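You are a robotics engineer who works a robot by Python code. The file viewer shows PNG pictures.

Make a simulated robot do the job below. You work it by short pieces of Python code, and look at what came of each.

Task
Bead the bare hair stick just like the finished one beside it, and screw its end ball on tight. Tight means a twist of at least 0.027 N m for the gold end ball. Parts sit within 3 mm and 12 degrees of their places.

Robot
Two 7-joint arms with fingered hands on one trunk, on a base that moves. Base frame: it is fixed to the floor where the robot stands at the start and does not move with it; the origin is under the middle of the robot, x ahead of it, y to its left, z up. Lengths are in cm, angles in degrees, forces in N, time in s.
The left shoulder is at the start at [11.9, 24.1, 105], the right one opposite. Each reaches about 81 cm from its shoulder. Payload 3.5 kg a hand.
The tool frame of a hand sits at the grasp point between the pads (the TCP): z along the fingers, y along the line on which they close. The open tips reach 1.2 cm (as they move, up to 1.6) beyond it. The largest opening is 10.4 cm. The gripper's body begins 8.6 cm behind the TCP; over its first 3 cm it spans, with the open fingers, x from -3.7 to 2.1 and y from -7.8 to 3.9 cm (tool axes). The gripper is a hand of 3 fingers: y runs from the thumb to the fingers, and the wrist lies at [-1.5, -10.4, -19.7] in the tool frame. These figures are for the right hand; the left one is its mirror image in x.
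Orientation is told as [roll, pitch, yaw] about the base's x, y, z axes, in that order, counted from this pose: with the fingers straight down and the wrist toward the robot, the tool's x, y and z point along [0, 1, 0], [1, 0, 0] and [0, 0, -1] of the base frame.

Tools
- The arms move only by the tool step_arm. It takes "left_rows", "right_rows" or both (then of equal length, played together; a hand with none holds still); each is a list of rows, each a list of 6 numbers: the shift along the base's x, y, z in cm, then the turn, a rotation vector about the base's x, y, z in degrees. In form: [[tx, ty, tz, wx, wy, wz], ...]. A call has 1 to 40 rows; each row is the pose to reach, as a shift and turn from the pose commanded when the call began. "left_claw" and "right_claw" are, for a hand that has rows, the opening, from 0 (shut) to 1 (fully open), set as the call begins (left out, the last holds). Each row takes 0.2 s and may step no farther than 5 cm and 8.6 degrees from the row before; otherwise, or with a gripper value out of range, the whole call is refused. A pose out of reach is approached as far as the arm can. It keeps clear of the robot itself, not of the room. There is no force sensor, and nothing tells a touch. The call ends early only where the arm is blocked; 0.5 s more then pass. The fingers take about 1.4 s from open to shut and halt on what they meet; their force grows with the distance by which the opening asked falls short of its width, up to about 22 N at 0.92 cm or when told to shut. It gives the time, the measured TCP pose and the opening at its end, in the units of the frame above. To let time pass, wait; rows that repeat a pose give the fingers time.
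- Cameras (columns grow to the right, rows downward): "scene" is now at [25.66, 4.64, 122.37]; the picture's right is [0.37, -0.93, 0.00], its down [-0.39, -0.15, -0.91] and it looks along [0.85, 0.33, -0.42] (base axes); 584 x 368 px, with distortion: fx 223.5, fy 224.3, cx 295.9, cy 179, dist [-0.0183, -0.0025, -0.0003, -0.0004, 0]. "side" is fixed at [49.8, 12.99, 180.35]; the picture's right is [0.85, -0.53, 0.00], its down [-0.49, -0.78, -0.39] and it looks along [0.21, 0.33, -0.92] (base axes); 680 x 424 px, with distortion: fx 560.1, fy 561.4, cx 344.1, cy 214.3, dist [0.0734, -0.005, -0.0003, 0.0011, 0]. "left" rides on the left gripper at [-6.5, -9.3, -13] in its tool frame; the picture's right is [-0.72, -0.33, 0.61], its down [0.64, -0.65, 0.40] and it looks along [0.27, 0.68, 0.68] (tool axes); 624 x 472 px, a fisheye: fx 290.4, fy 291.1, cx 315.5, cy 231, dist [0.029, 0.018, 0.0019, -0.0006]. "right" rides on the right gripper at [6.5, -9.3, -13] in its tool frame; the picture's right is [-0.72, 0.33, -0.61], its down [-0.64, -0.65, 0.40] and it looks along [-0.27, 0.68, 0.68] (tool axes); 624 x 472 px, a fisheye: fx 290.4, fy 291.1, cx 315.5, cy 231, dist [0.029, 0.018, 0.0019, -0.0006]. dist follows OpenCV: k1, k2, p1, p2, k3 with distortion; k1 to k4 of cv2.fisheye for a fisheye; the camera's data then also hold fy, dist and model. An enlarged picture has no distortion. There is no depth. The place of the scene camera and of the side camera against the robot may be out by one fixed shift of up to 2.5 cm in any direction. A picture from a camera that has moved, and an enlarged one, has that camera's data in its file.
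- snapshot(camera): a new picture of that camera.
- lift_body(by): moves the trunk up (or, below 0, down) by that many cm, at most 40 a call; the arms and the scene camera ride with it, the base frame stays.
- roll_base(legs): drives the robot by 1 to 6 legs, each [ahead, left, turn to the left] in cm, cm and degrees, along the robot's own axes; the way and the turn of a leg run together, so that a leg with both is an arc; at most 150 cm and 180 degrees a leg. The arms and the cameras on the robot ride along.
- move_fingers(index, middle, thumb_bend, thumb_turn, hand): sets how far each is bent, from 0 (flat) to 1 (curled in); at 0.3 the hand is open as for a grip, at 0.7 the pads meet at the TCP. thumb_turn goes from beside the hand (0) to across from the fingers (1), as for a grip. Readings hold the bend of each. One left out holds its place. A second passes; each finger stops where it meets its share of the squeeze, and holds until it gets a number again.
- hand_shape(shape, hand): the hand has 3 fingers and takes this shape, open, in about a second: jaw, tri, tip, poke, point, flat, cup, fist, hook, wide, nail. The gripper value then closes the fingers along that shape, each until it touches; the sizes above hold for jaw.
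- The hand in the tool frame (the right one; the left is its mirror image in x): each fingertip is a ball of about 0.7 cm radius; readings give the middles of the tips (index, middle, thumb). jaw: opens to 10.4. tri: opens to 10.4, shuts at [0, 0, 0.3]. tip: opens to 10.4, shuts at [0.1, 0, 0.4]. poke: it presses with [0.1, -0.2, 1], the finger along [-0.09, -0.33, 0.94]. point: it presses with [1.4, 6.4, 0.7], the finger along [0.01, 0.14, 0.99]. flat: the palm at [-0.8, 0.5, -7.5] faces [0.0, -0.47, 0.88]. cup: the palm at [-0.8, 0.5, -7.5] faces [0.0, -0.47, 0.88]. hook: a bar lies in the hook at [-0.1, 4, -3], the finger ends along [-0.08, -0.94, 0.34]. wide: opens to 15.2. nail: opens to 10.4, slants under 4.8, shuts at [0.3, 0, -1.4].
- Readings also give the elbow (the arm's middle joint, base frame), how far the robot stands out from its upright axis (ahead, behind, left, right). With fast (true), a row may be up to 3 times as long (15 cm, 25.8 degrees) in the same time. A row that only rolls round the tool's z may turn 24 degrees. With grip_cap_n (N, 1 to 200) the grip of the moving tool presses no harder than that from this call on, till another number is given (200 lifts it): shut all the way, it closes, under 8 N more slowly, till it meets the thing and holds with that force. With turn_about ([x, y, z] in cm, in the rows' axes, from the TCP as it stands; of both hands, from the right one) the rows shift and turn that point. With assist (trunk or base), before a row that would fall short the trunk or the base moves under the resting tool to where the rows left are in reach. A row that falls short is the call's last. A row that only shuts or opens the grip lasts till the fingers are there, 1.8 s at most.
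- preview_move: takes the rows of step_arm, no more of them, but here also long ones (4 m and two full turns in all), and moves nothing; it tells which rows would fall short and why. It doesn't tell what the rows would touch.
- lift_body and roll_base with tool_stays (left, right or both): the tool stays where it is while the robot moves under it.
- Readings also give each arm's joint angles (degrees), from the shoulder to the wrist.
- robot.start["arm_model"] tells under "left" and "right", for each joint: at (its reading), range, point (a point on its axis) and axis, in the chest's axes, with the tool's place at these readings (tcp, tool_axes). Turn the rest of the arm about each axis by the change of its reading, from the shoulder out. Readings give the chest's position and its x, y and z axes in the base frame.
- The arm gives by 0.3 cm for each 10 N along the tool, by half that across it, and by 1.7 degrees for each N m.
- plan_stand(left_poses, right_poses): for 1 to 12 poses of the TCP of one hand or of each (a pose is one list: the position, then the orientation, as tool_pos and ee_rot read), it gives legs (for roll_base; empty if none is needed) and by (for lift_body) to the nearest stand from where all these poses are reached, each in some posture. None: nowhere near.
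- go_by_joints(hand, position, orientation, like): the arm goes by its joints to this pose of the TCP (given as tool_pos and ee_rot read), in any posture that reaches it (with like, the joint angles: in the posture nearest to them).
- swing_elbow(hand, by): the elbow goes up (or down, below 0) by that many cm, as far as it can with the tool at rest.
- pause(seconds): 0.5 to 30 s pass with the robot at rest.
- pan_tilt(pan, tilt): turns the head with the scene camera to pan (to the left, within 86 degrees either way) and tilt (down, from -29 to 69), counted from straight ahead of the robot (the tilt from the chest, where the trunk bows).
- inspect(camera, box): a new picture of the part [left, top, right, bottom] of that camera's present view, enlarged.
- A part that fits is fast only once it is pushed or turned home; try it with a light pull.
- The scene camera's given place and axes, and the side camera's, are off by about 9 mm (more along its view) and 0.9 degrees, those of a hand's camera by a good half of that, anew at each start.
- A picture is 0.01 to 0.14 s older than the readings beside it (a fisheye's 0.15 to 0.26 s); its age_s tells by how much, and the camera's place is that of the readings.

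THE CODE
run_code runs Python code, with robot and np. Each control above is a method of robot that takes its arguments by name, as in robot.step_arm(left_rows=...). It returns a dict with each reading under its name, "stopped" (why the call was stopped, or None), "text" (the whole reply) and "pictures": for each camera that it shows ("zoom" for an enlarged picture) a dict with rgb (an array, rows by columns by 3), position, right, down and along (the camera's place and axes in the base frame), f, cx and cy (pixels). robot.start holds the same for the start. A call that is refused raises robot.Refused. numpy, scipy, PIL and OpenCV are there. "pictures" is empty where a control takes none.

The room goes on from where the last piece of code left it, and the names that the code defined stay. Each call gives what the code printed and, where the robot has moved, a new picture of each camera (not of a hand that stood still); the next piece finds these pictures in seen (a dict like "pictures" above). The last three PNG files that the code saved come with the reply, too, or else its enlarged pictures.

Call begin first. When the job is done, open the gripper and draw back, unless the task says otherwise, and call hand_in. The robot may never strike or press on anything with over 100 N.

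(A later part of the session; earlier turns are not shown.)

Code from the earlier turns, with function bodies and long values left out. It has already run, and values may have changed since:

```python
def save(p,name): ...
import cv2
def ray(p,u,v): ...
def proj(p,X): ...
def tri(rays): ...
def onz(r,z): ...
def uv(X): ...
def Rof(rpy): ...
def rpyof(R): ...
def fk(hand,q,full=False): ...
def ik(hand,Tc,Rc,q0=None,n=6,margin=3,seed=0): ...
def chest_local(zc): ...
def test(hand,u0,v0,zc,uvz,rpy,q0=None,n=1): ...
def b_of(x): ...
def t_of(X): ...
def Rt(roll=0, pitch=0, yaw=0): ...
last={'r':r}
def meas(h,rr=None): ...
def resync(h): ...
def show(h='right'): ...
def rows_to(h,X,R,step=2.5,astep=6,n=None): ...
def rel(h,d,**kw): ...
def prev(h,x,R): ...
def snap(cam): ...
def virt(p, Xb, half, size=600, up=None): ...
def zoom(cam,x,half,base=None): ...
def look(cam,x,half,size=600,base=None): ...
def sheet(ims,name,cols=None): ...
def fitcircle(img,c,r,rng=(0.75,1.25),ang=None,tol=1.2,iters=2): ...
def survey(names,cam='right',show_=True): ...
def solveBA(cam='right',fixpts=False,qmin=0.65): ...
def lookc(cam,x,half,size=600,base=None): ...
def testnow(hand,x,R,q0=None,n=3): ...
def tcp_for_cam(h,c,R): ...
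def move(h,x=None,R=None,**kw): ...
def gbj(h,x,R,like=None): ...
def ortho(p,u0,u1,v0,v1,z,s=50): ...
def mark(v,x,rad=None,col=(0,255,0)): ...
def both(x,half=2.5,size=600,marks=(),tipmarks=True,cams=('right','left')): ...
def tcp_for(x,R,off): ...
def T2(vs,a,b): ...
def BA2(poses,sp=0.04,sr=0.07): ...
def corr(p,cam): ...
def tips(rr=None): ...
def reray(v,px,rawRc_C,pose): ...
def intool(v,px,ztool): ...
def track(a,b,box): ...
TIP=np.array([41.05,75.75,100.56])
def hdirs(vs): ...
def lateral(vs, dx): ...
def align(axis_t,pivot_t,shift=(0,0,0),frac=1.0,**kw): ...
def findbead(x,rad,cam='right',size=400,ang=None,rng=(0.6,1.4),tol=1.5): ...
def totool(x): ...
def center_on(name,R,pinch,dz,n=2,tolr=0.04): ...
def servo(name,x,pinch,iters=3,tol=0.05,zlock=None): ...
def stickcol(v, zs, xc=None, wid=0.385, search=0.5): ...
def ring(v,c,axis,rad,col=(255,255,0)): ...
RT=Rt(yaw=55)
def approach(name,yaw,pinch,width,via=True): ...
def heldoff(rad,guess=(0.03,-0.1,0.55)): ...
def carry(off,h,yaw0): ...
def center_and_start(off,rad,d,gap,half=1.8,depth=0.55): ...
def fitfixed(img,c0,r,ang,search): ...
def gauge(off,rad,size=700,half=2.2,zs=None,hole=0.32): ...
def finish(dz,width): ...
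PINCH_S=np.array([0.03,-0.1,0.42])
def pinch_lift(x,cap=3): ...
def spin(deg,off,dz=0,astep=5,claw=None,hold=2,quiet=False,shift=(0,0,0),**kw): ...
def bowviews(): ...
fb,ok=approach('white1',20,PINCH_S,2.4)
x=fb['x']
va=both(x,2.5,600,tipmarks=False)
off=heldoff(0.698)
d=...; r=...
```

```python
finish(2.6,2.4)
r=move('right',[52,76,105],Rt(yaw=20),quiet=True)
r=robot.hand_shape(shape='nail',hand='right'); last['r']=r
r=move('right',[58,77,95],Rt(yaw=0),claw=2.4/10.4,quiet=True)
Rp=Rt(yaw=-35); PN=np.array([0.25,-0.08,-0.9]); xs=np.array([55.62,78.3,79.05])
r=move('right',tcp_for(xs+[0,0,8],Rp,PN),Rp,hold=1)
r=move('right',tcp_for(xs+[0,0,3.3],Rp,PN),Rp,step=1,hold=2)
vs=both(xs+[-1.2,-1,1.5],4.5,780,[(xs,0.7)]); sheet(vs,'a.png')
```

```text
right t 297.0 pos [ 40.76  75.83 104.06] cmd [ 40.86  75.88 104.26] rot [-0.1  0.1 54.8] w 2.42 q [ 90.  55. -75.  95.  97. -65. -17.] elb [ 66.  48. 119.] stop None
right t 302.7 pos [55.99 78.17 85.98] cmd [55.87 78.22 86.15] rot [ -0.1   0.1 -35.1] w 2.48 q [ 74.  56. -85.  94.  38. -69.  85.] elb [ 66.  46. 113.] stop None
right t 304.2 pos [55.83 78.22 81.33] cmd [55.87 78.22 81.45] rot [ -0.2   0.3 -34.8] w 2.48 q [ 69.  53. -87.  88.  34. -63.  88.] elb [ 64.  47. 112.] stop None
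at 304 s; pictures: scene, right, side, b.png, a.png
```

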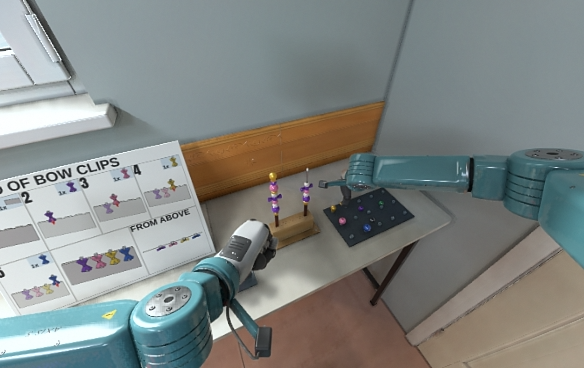

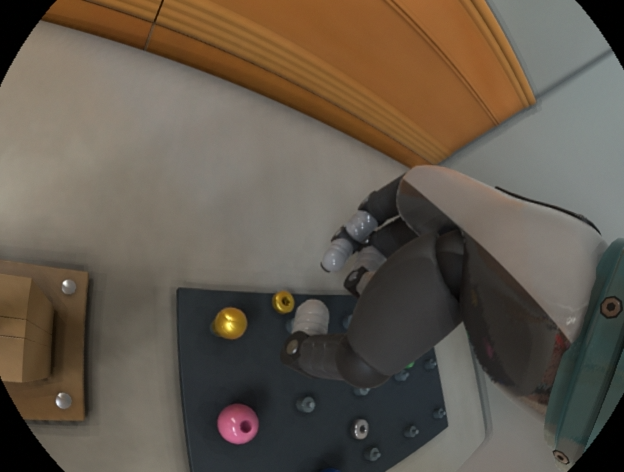

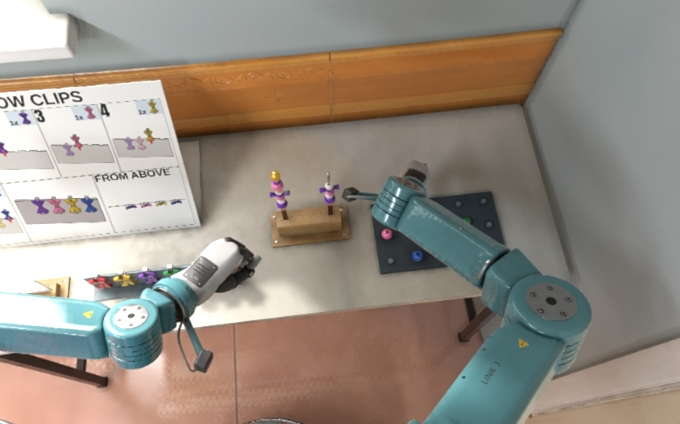

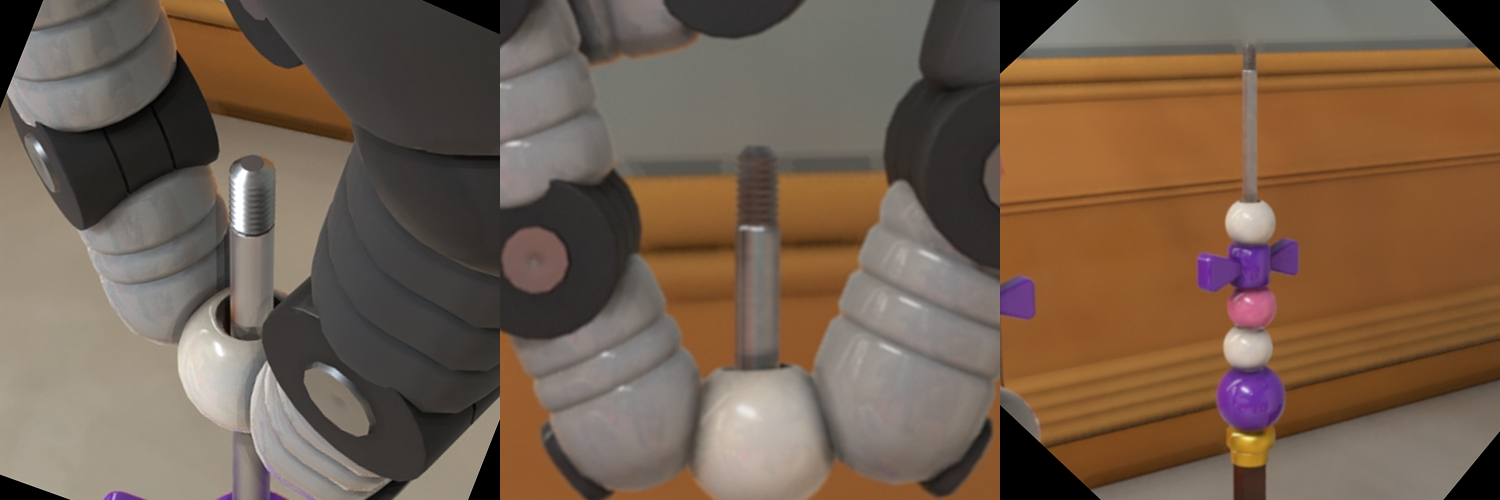

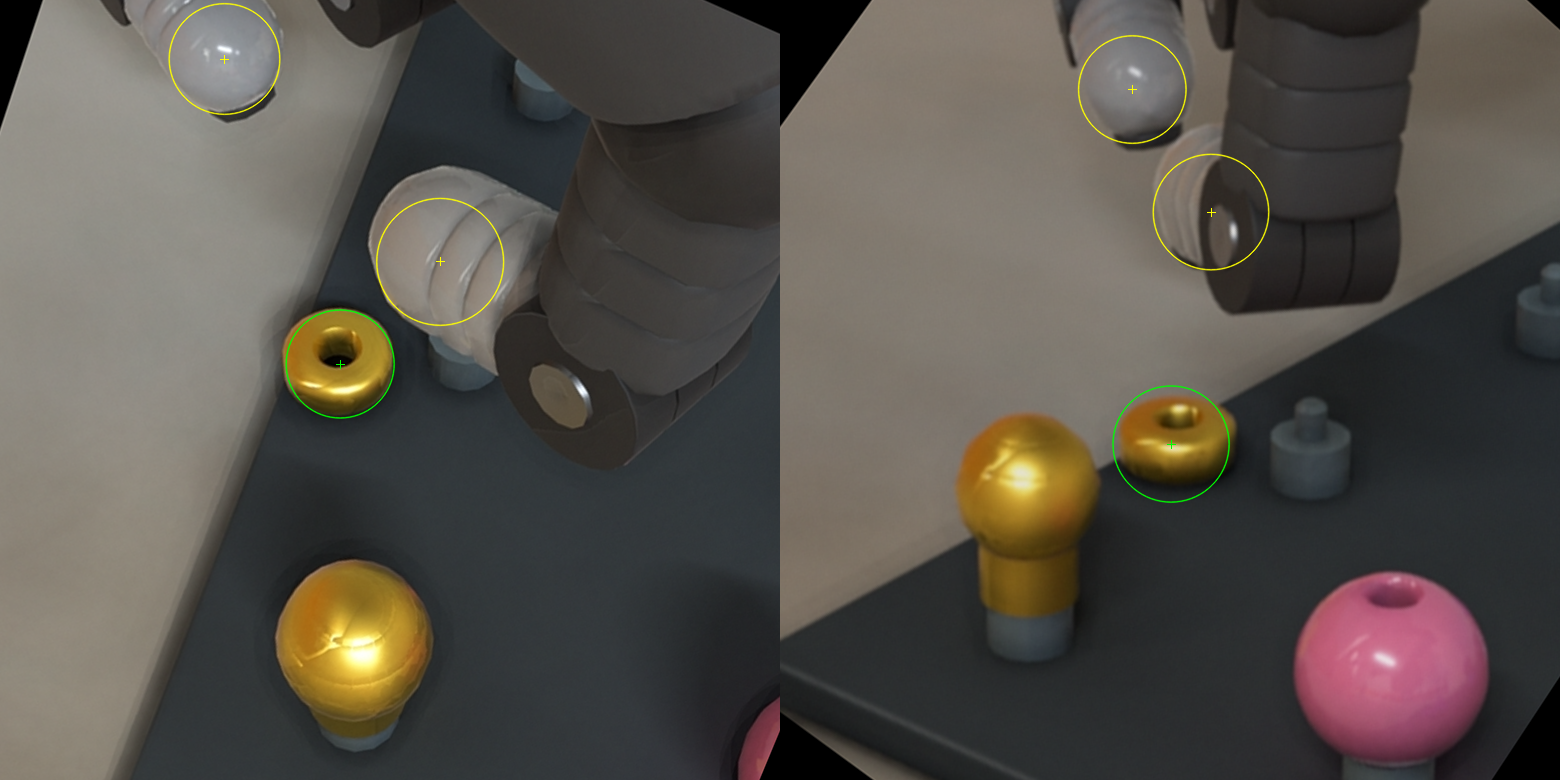

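```python
z=robot.inspect(camera='side',box=[300,165,390,225])['pictures']['zoom']; save(z,'b.png')
sheet([lookc('left',[43,75.5,94.5],5,700),look('scene',[43,75.5,94.5],5,700)],'a.png')
```

```text
at 304 s; pictures: b.png, a.png
```

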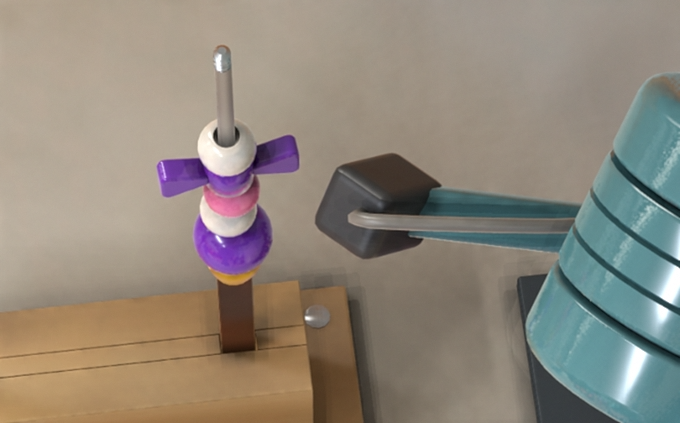

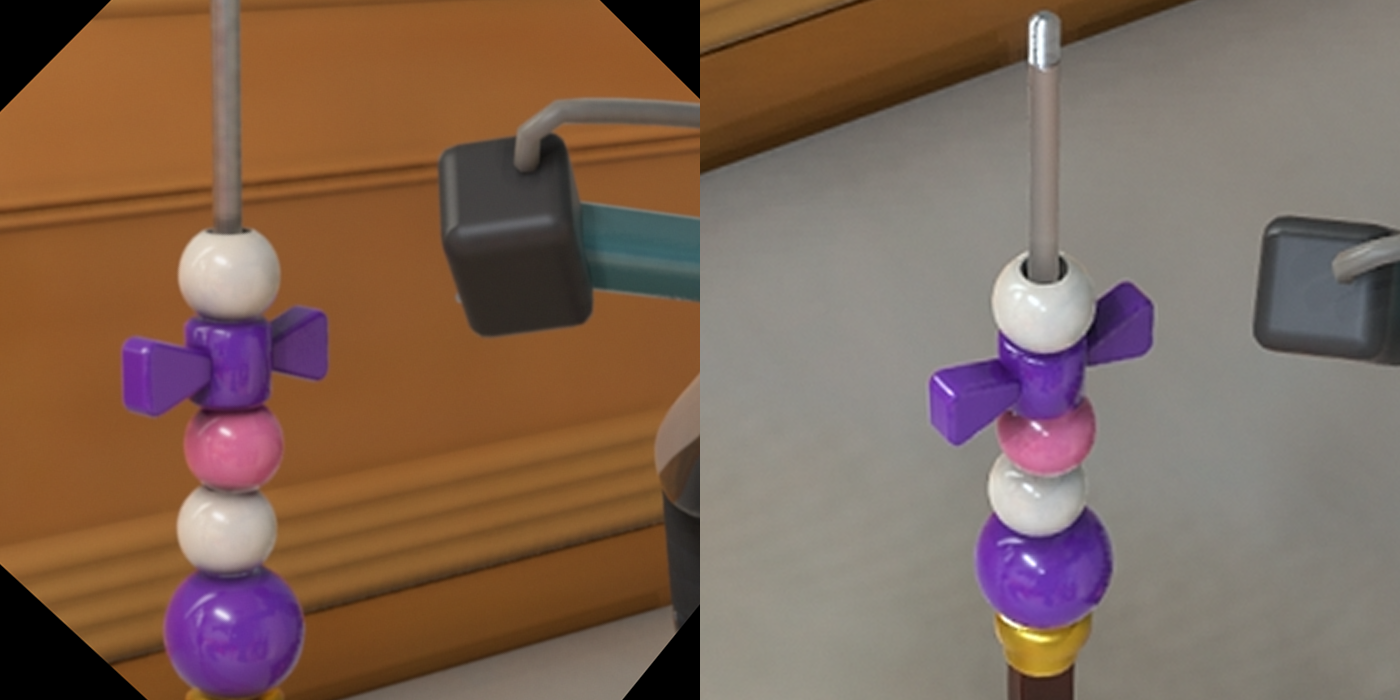

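```python
Rp=Rt(yaw=-33)
r=move('right',tcp_for(xs+[0,0,1.2],Rp,PN),Rp,step=0.6,hold=2)
va=both(xs+[0,0,0.3],2.8,600,[(xs,0.7)],tipmarks=False)
r=move('right',tcp_for(xs+[0,0,0.35],Rp,PN),Rp,step=0.3,hold=2)
vs=both(xs+[0,0,0.3],2.8,600,[(xs,0.7)],tipmarks=False); sheet(va+vs,'a.png',2)
```

```text
right t 305.5 pos [55.93 78.14 79.27] cmd [55.87 78.23 79.35] rot [ -0.1   0.2 -33. ] w 2.48 q [ 67.  52. -88.  85.  32. -60.  87.] elb [ 64.  47. 110.] stop None
right t 306.6 pos [55.86 78.34 78.35] cmd [55.87 78.23 78.5 ] rot [  0.    0.3 -33. ] w 2.48 q [ 66.  51. -88.  83.  32. -58.  88.] elb [ 64.  47. 110.] stop None
at 307 s; pictures: scene, right, side, a.png
```

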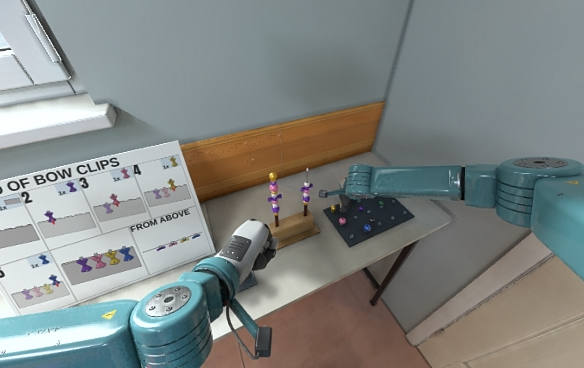

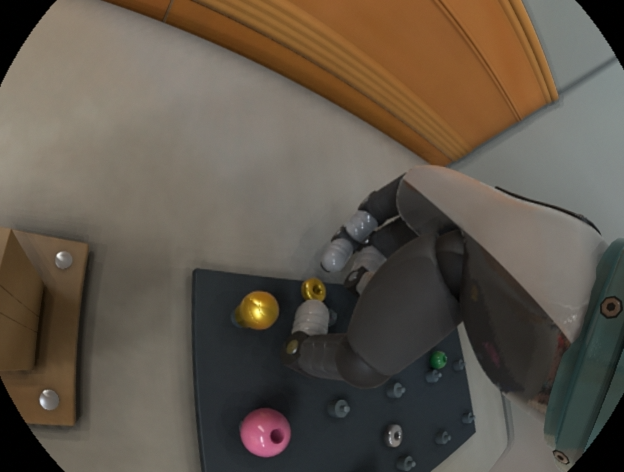

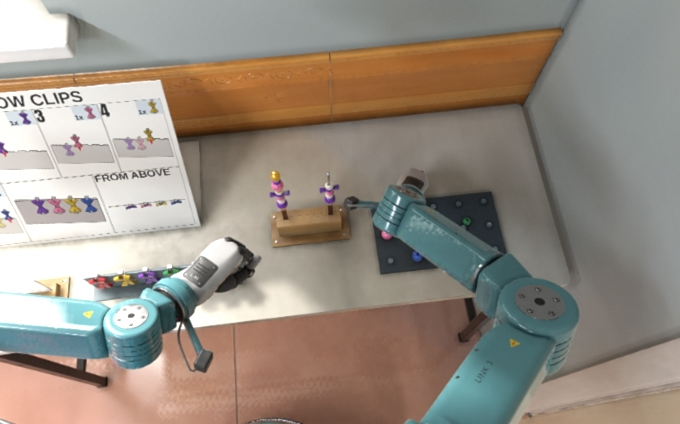

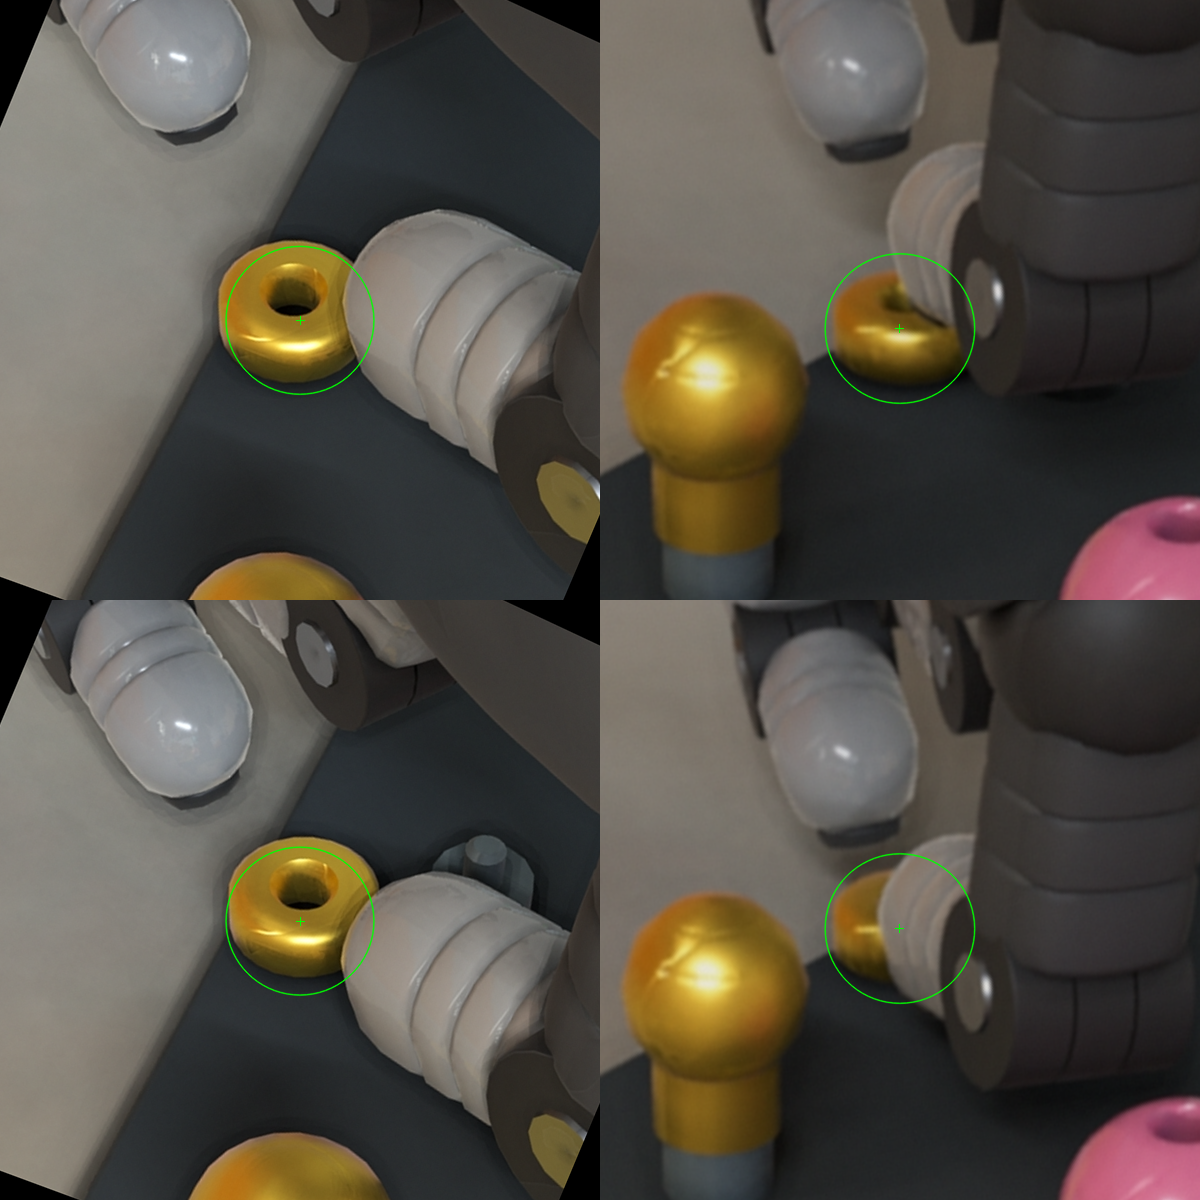

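```python
r=rel('right',[0,0,-0.3],step=0.15,hold=2)
vs=both(xs+[0,0,0.3],2.5,600,[(xs,0.7)],tipmarks=False); sheet(vs,'a.png',2)
hsv=cv2.cvtColor(vs[0]['raw'],cv2.COLOR_RGB2HSV); m=((hsv[...,1]>130)&(hsv[...,0]>10)&(hsv[...,0]<35)).astype(np.uint8); m[480:]=0; m[:,430:]=0
ys,xs_=np.nonzero(cv2.morphologyEx(m,cv2.MORPH_OPEN,np.ones((3,3)))); print(xs_.min(),xs_.max(),ys.min(),ys.max())
print(intool(vs[0],(xs_.min()+84,(ys.min()+ys.max())/2),-0.98))
```

```text
right t 307.5 pos [55.79 78.23 78.14] cmd [55.87 78.23 78.2 ] rot [  0.    0.3 -33. ] w 2.48 q [ 66.  51. -88.  83.  32. -58.  88.] elb [ 64.  47. 110.] stop None
220 389 236 391
[ 0.22 -0.11 -0.98]
at 308 s; pictures: scene, side, a.png
```

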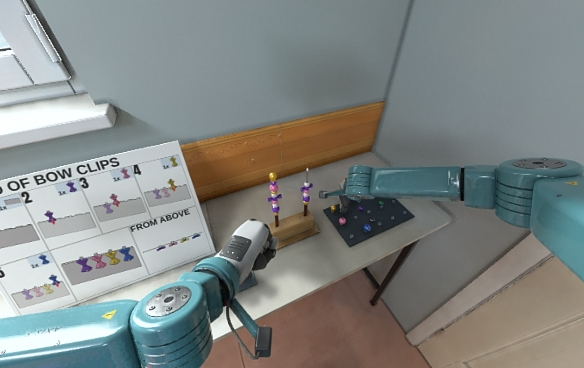

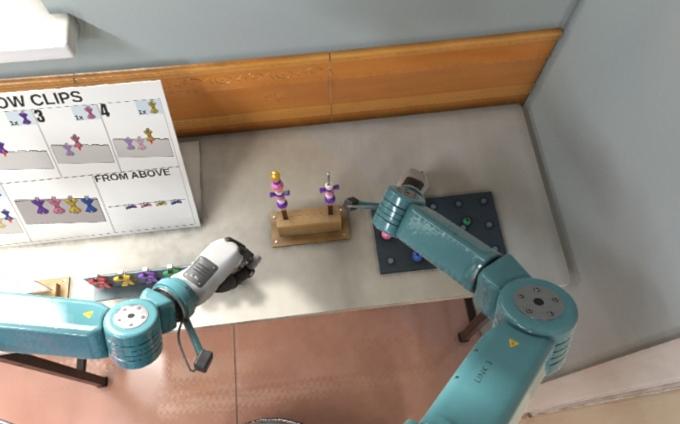

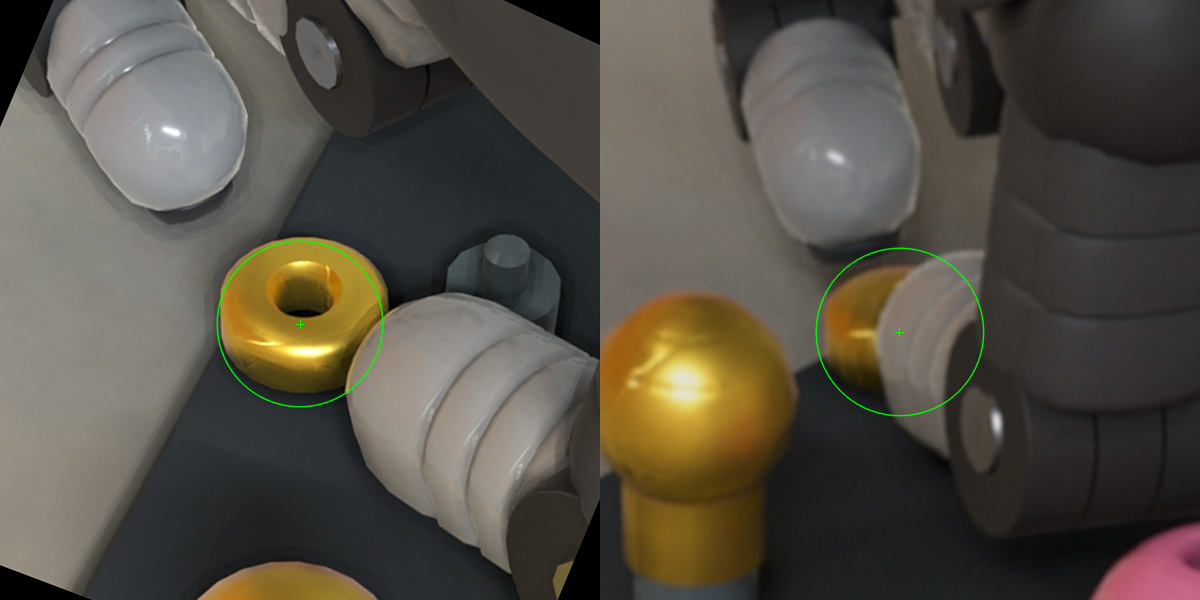

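```python
r=pinch_lift(xs,cap=4)
```

```text
right t 309.3 pos [55.82 78.25 78.21] cmd [55.87 78.23 78.2 ] rot [  0.    0.3 -33. ] w 0.77 q [ 66.  51. -88.  83.  32. -58.  88.] elb [ 64.  46. 110.] stop None
[[0.41, 1.0, -1.34], [-0.85, -0.33, -5.34], [0.32, -1.37, -1.44]]
right t 310.6 pos [55.93 78.27 78.9 ] cmd [55.87 78.23 79.1 ] rot [  0.    0.2 -33. ] w 0.73 q [ 67.  52. -87.  84.  32. -59.  87.] elb [ 64.  47. 110.] stop None
at 311 s; pictures: scene, right, side, b.png
```

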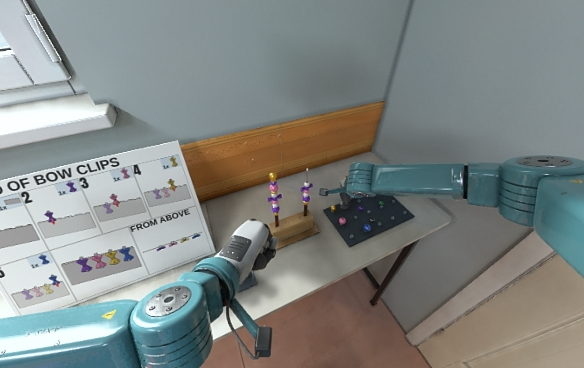

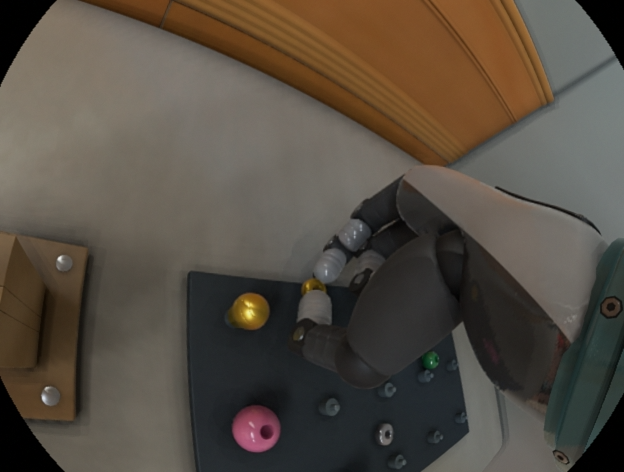

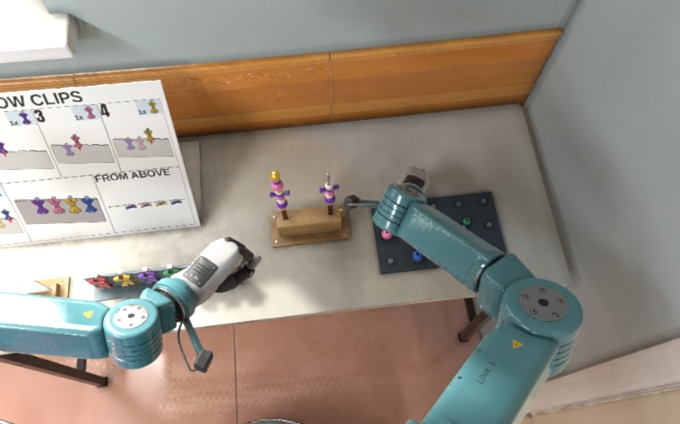

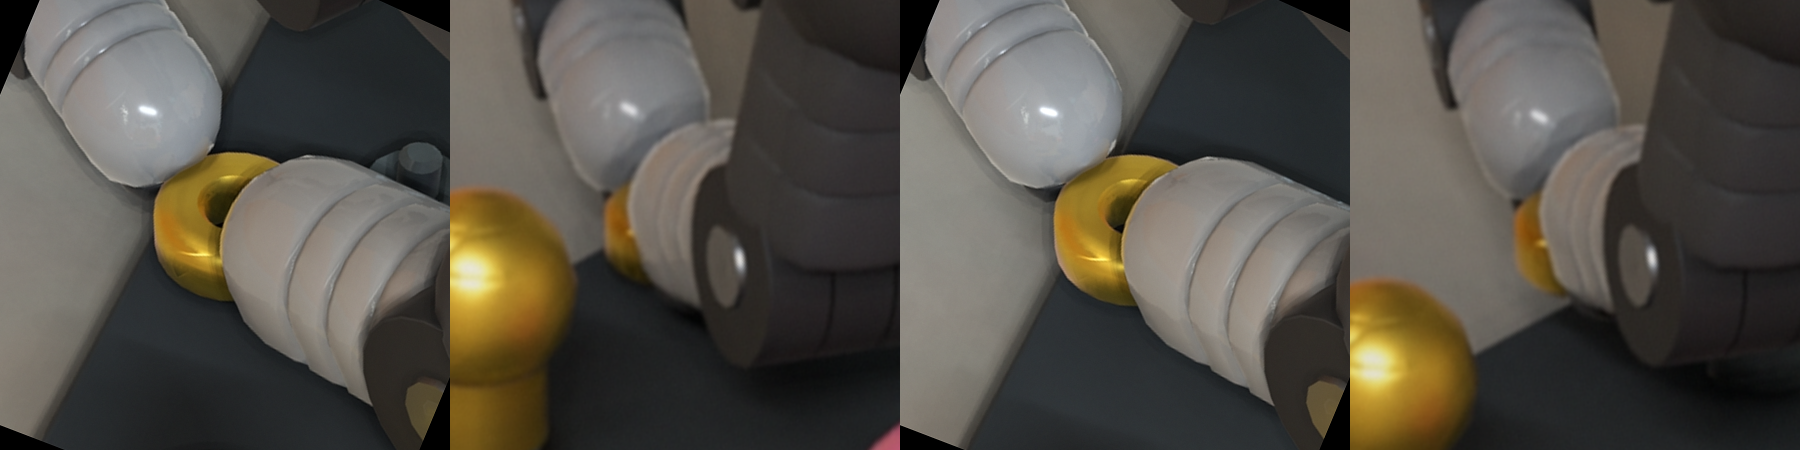

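```python
off=np.array([0.3,-0.15,-0.85])
r=rel('right',[0.3,0,2],step=0.8,quiet=True)
r=move('right',[59,77,87],Rt(yaw=-10),step=1.5,quiet=True)
r=move('right',[58,76,97],Rt(yaw=20),step=2,quiet=True)
r=move('right',[51,75.5,105],Rt(yaw=45),step=2,quiet=True)
r=move('right',tcp_for(TIP+[0,0,4],RT,off),RT,step=2,quiet=True)
r=move('right',tcp_for(TIP+[0,0,1.4],RT,off),RT,step=0.7,hold=2)
vs=both(TIP+[0,0,0.7],2,800,tipmarks=False); sheet(vs,'a.png')
```

```text
right t 319.1 pos [ 41.14  76.2  101.02] cmd [ 41.1   76.08 101.11] rot [ 0.2  0.1 54.9] w 0.73 q [ 92.  56. -81.  94.  99. -59. -20.] elb [ 65.  48. 119.] stop None
at 319 s; pictures: scene, right, side, a.png
```

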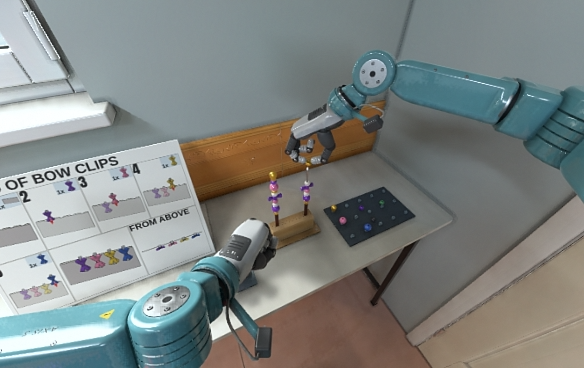

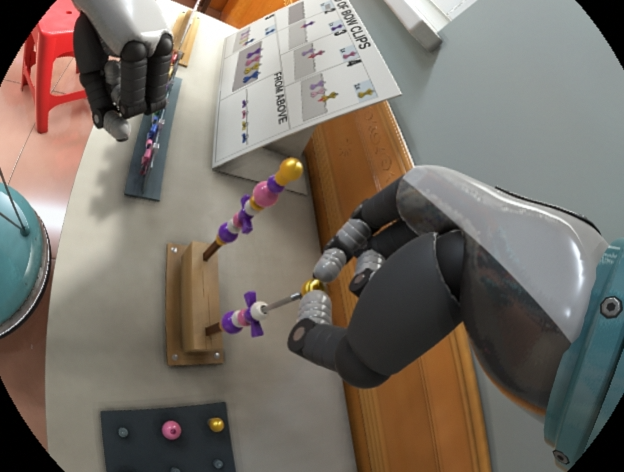

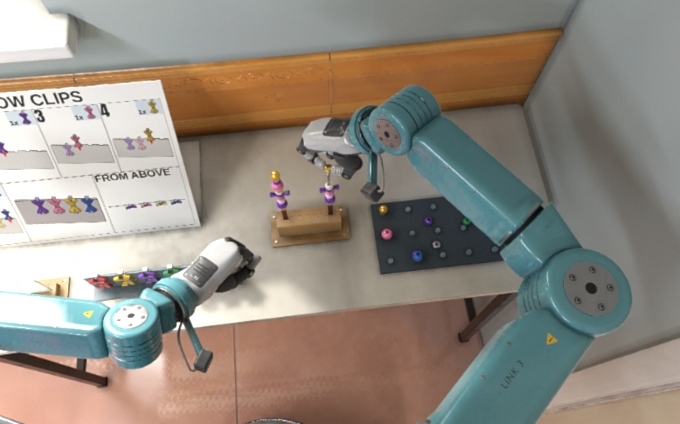

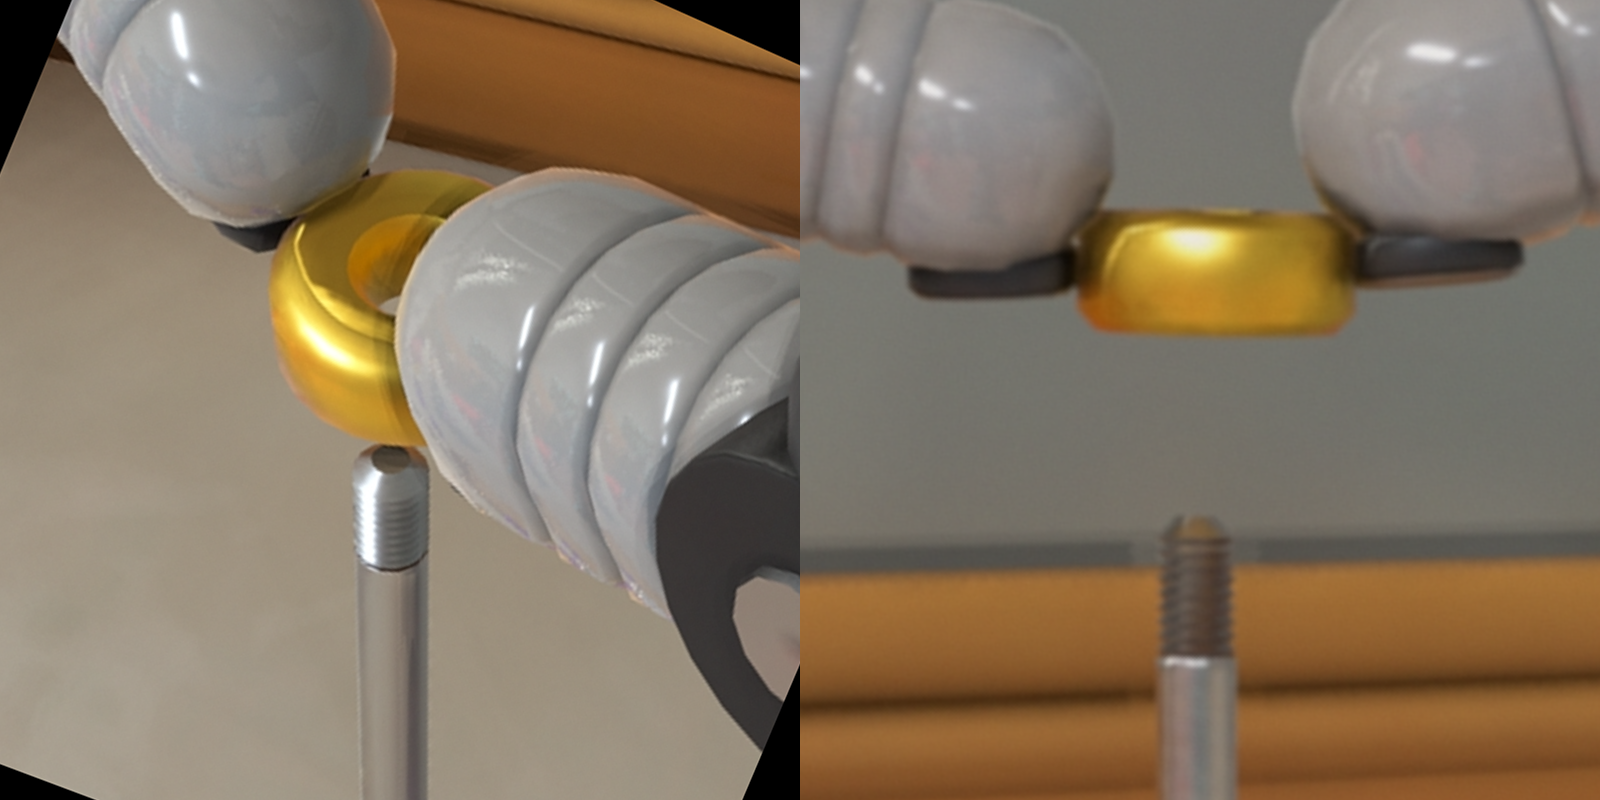

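```python
d=lateral(vs,[0.105,0.10]); print(d)
r=rel('right',-d*1.1+[0,0,-0.68],step=0.3,hold=2)
vs=both(TIP+[0,0,0.3],1.5,600,tipmarks=False); sheet(vs,'a.png')
```

```text
[ 0.12 -0.01  0.  ]
right t 320.2 pos [ 40.92  76.11 100.3 ] cmd [ 40.97  76.1  100.43] rot [ 0.2  0.1 54.9] w 0.73 q [ 91.  56. -82.  95.  98. -58. -20.] elb [ 65.  48. 118.] stop None
at 320 s; pictures: scene, right, side, a.png
```

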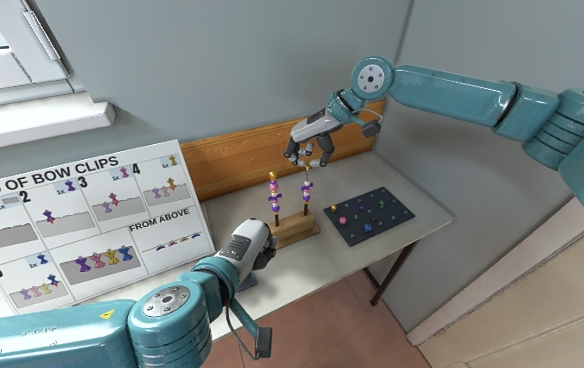

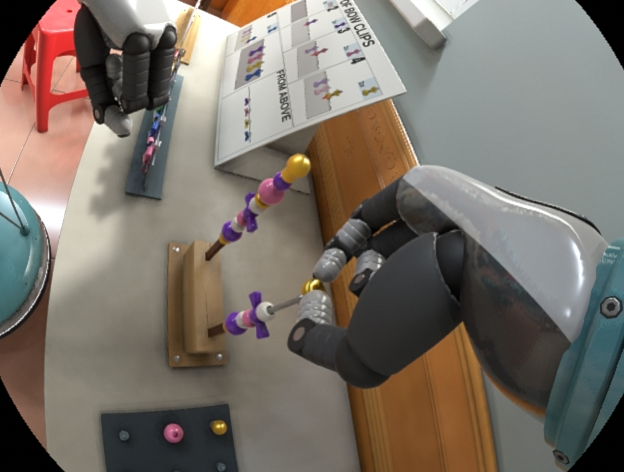

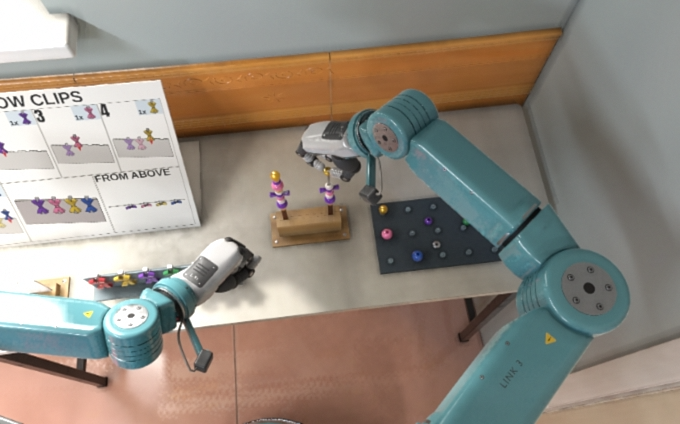

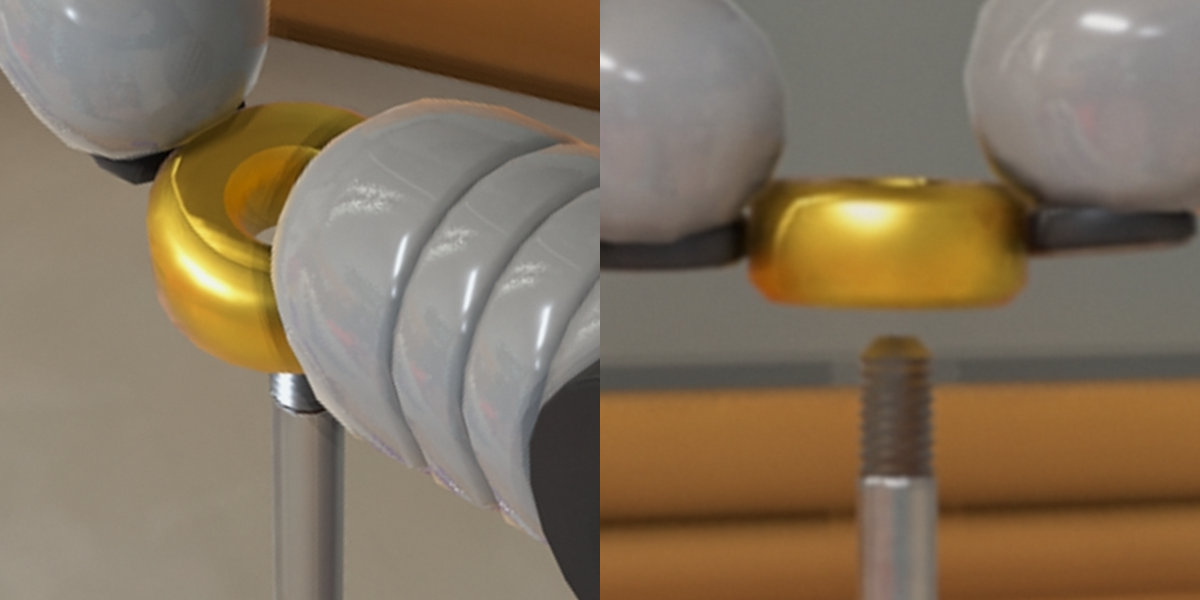

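```python
d=lateral(vs,[-0.095,-0.045]); print(d)
r=rel('right',-d*0.8,step=0.3,hold=2)
vs=both(TIP+[0,0,0.3],1.5,600,tipmarks=False); sheet(vs,'a.png')
```

```text
[-0.09 -0.04  0.  ]
right t 320.9 pos [ 40.98  76.14 100.41] cmd [ 41.04  76.13 100.43] rot [ 0.2  0.1 54.9] w 0.73 q [ 91.  56. -82.  94.  98. -58. -20.] elb [ 65.  48. 118.] stop None
at 321 s; pictures: scene, side, a.png
```

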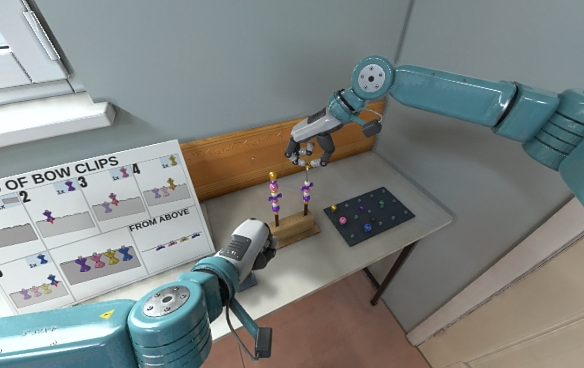

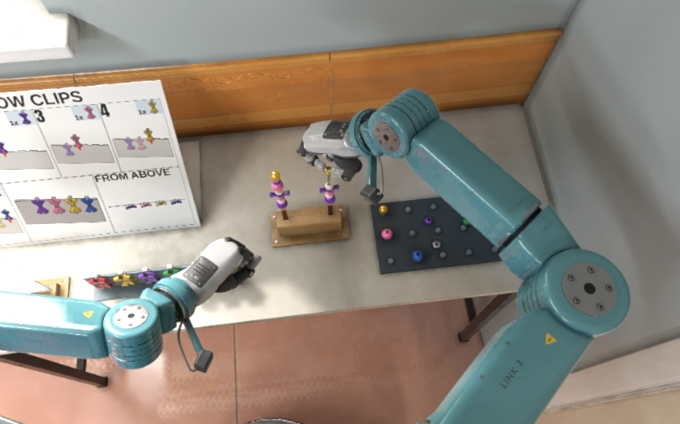

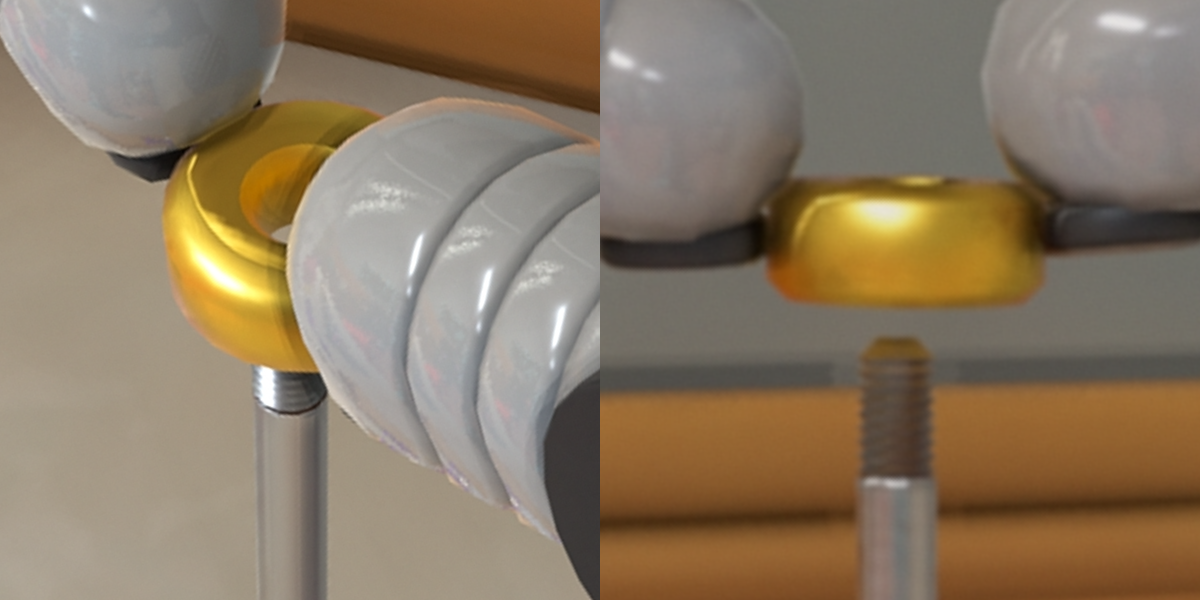

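```python
d=lateral(vs,[0.075,0.045])
r=rel('right',-d*0.45+[0,0,-0.55],step=0.15,hold=2)
vs=both(TIP+[0,0,0],1.5,600,tipmarks=False); sheet(vs,'a.png')
```

```text
right t 322.2 pos [41.03 76.02 99.77] cmd [41.01 76.12 99.88] rot [ 0.2  0.1 54.9] w 0.73 q [ 90.  56. -82.  94.  98. -58. -20.] elb [ 65.  48. 119.] stop None
at 322 s; pictures: scene, right, side, a.png
```

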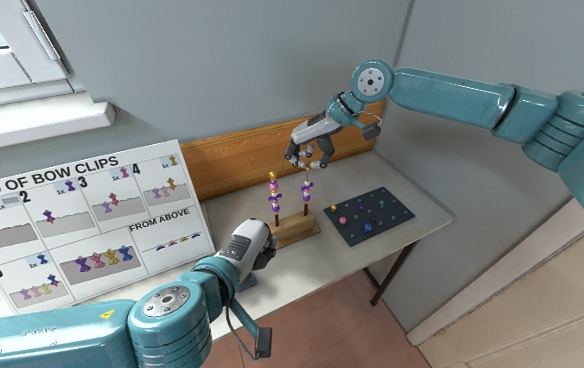

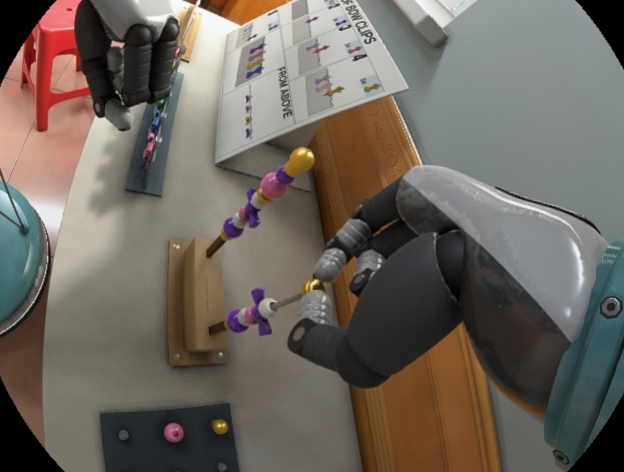

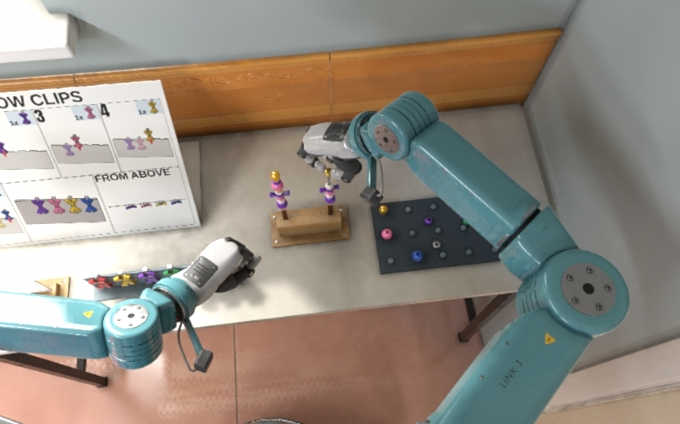

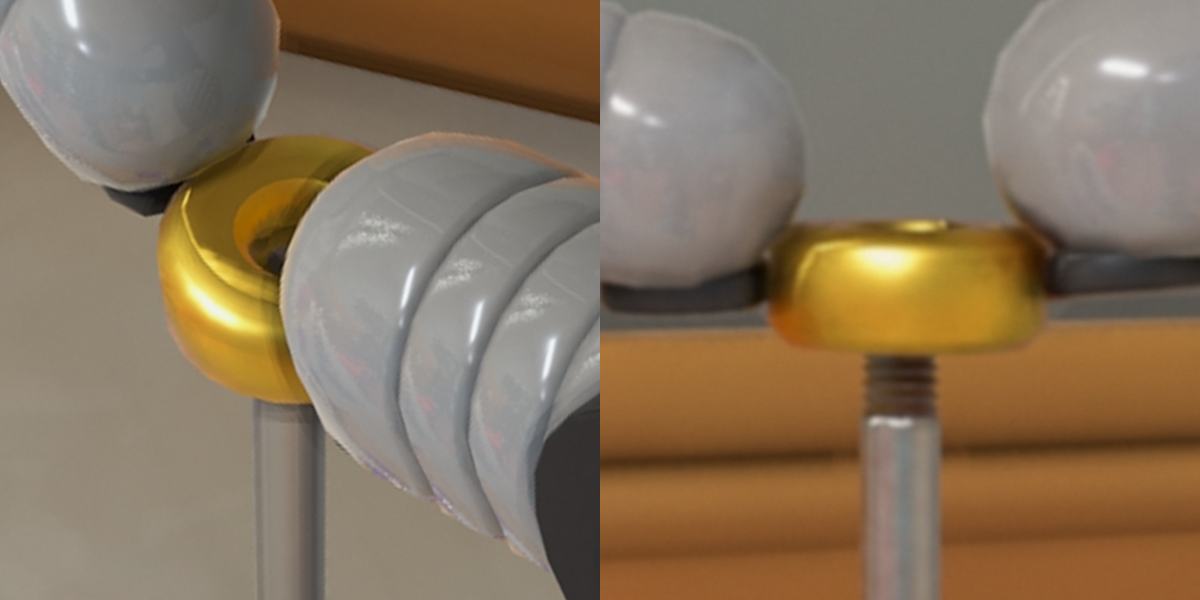

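```python
r=rel('right',[-0.03,0,0],quiet=True)
finish(1.1,2.3)
r=move('right',[50,74,105],Rt(yaw=50),quiet=True)
r=robot.hand_shape(shape='tip',hand='right'); last['r']=r
PINCH_B=np.array([0.06,-0.15,0.30])
fb,ok=approach('Bpink',45,PINCH_B,3.1); x=fb['x']; print(last['r']['right_fingertips'])
va=both(x,2.8,600,tipmarks=False); sheet(va,'a.png')
```

```text
right t 328.1 pos [ 40.9   76.21 104.19] cmd [ 40.98  76.12 104.28] rot [ 0.2  0.  54.9] w 2.22 q [ 94.  55. -79.  94. 100. -63. -19.] elb [ 65.  48. 120.] stop None
hover 0.8222222222222222 [51.41 71.79 80.34] [51.37 71.81 80.23]
Bpink q 0.87 x [51.41 71.76 80.36] tool [ 0.09 -0.17  0.53] err [ 0.03 -0.02 -0.02]
right t 336.1 pos [51.21 71.84 80.56] cmd [51.34 71.91 80.66] rot [ 0.1  0.5 45.2] w 2.98 q [ 66.  64. -87.  87. 100. -32. -35.] elb [ 68.  42. 113.] stop None
Bpink q 0.96 x [51.32 71.79 80.38] tool [ 0.1  -0.06  0.28] err [ 0.04  0.09 -0.02]
Bpink q 0.88 x [51.34 71.76 80.36] tool [ 0.07 -0.19  0.32] err [ 0.01 -0.04  0.02]
[[0.03, 2.25, 0.38], [-0.89, -0.46, -4.74], [0.0, -2.35, 0.26]]
at 337 s; pictures: scene, right, side, b.png, a.png
```

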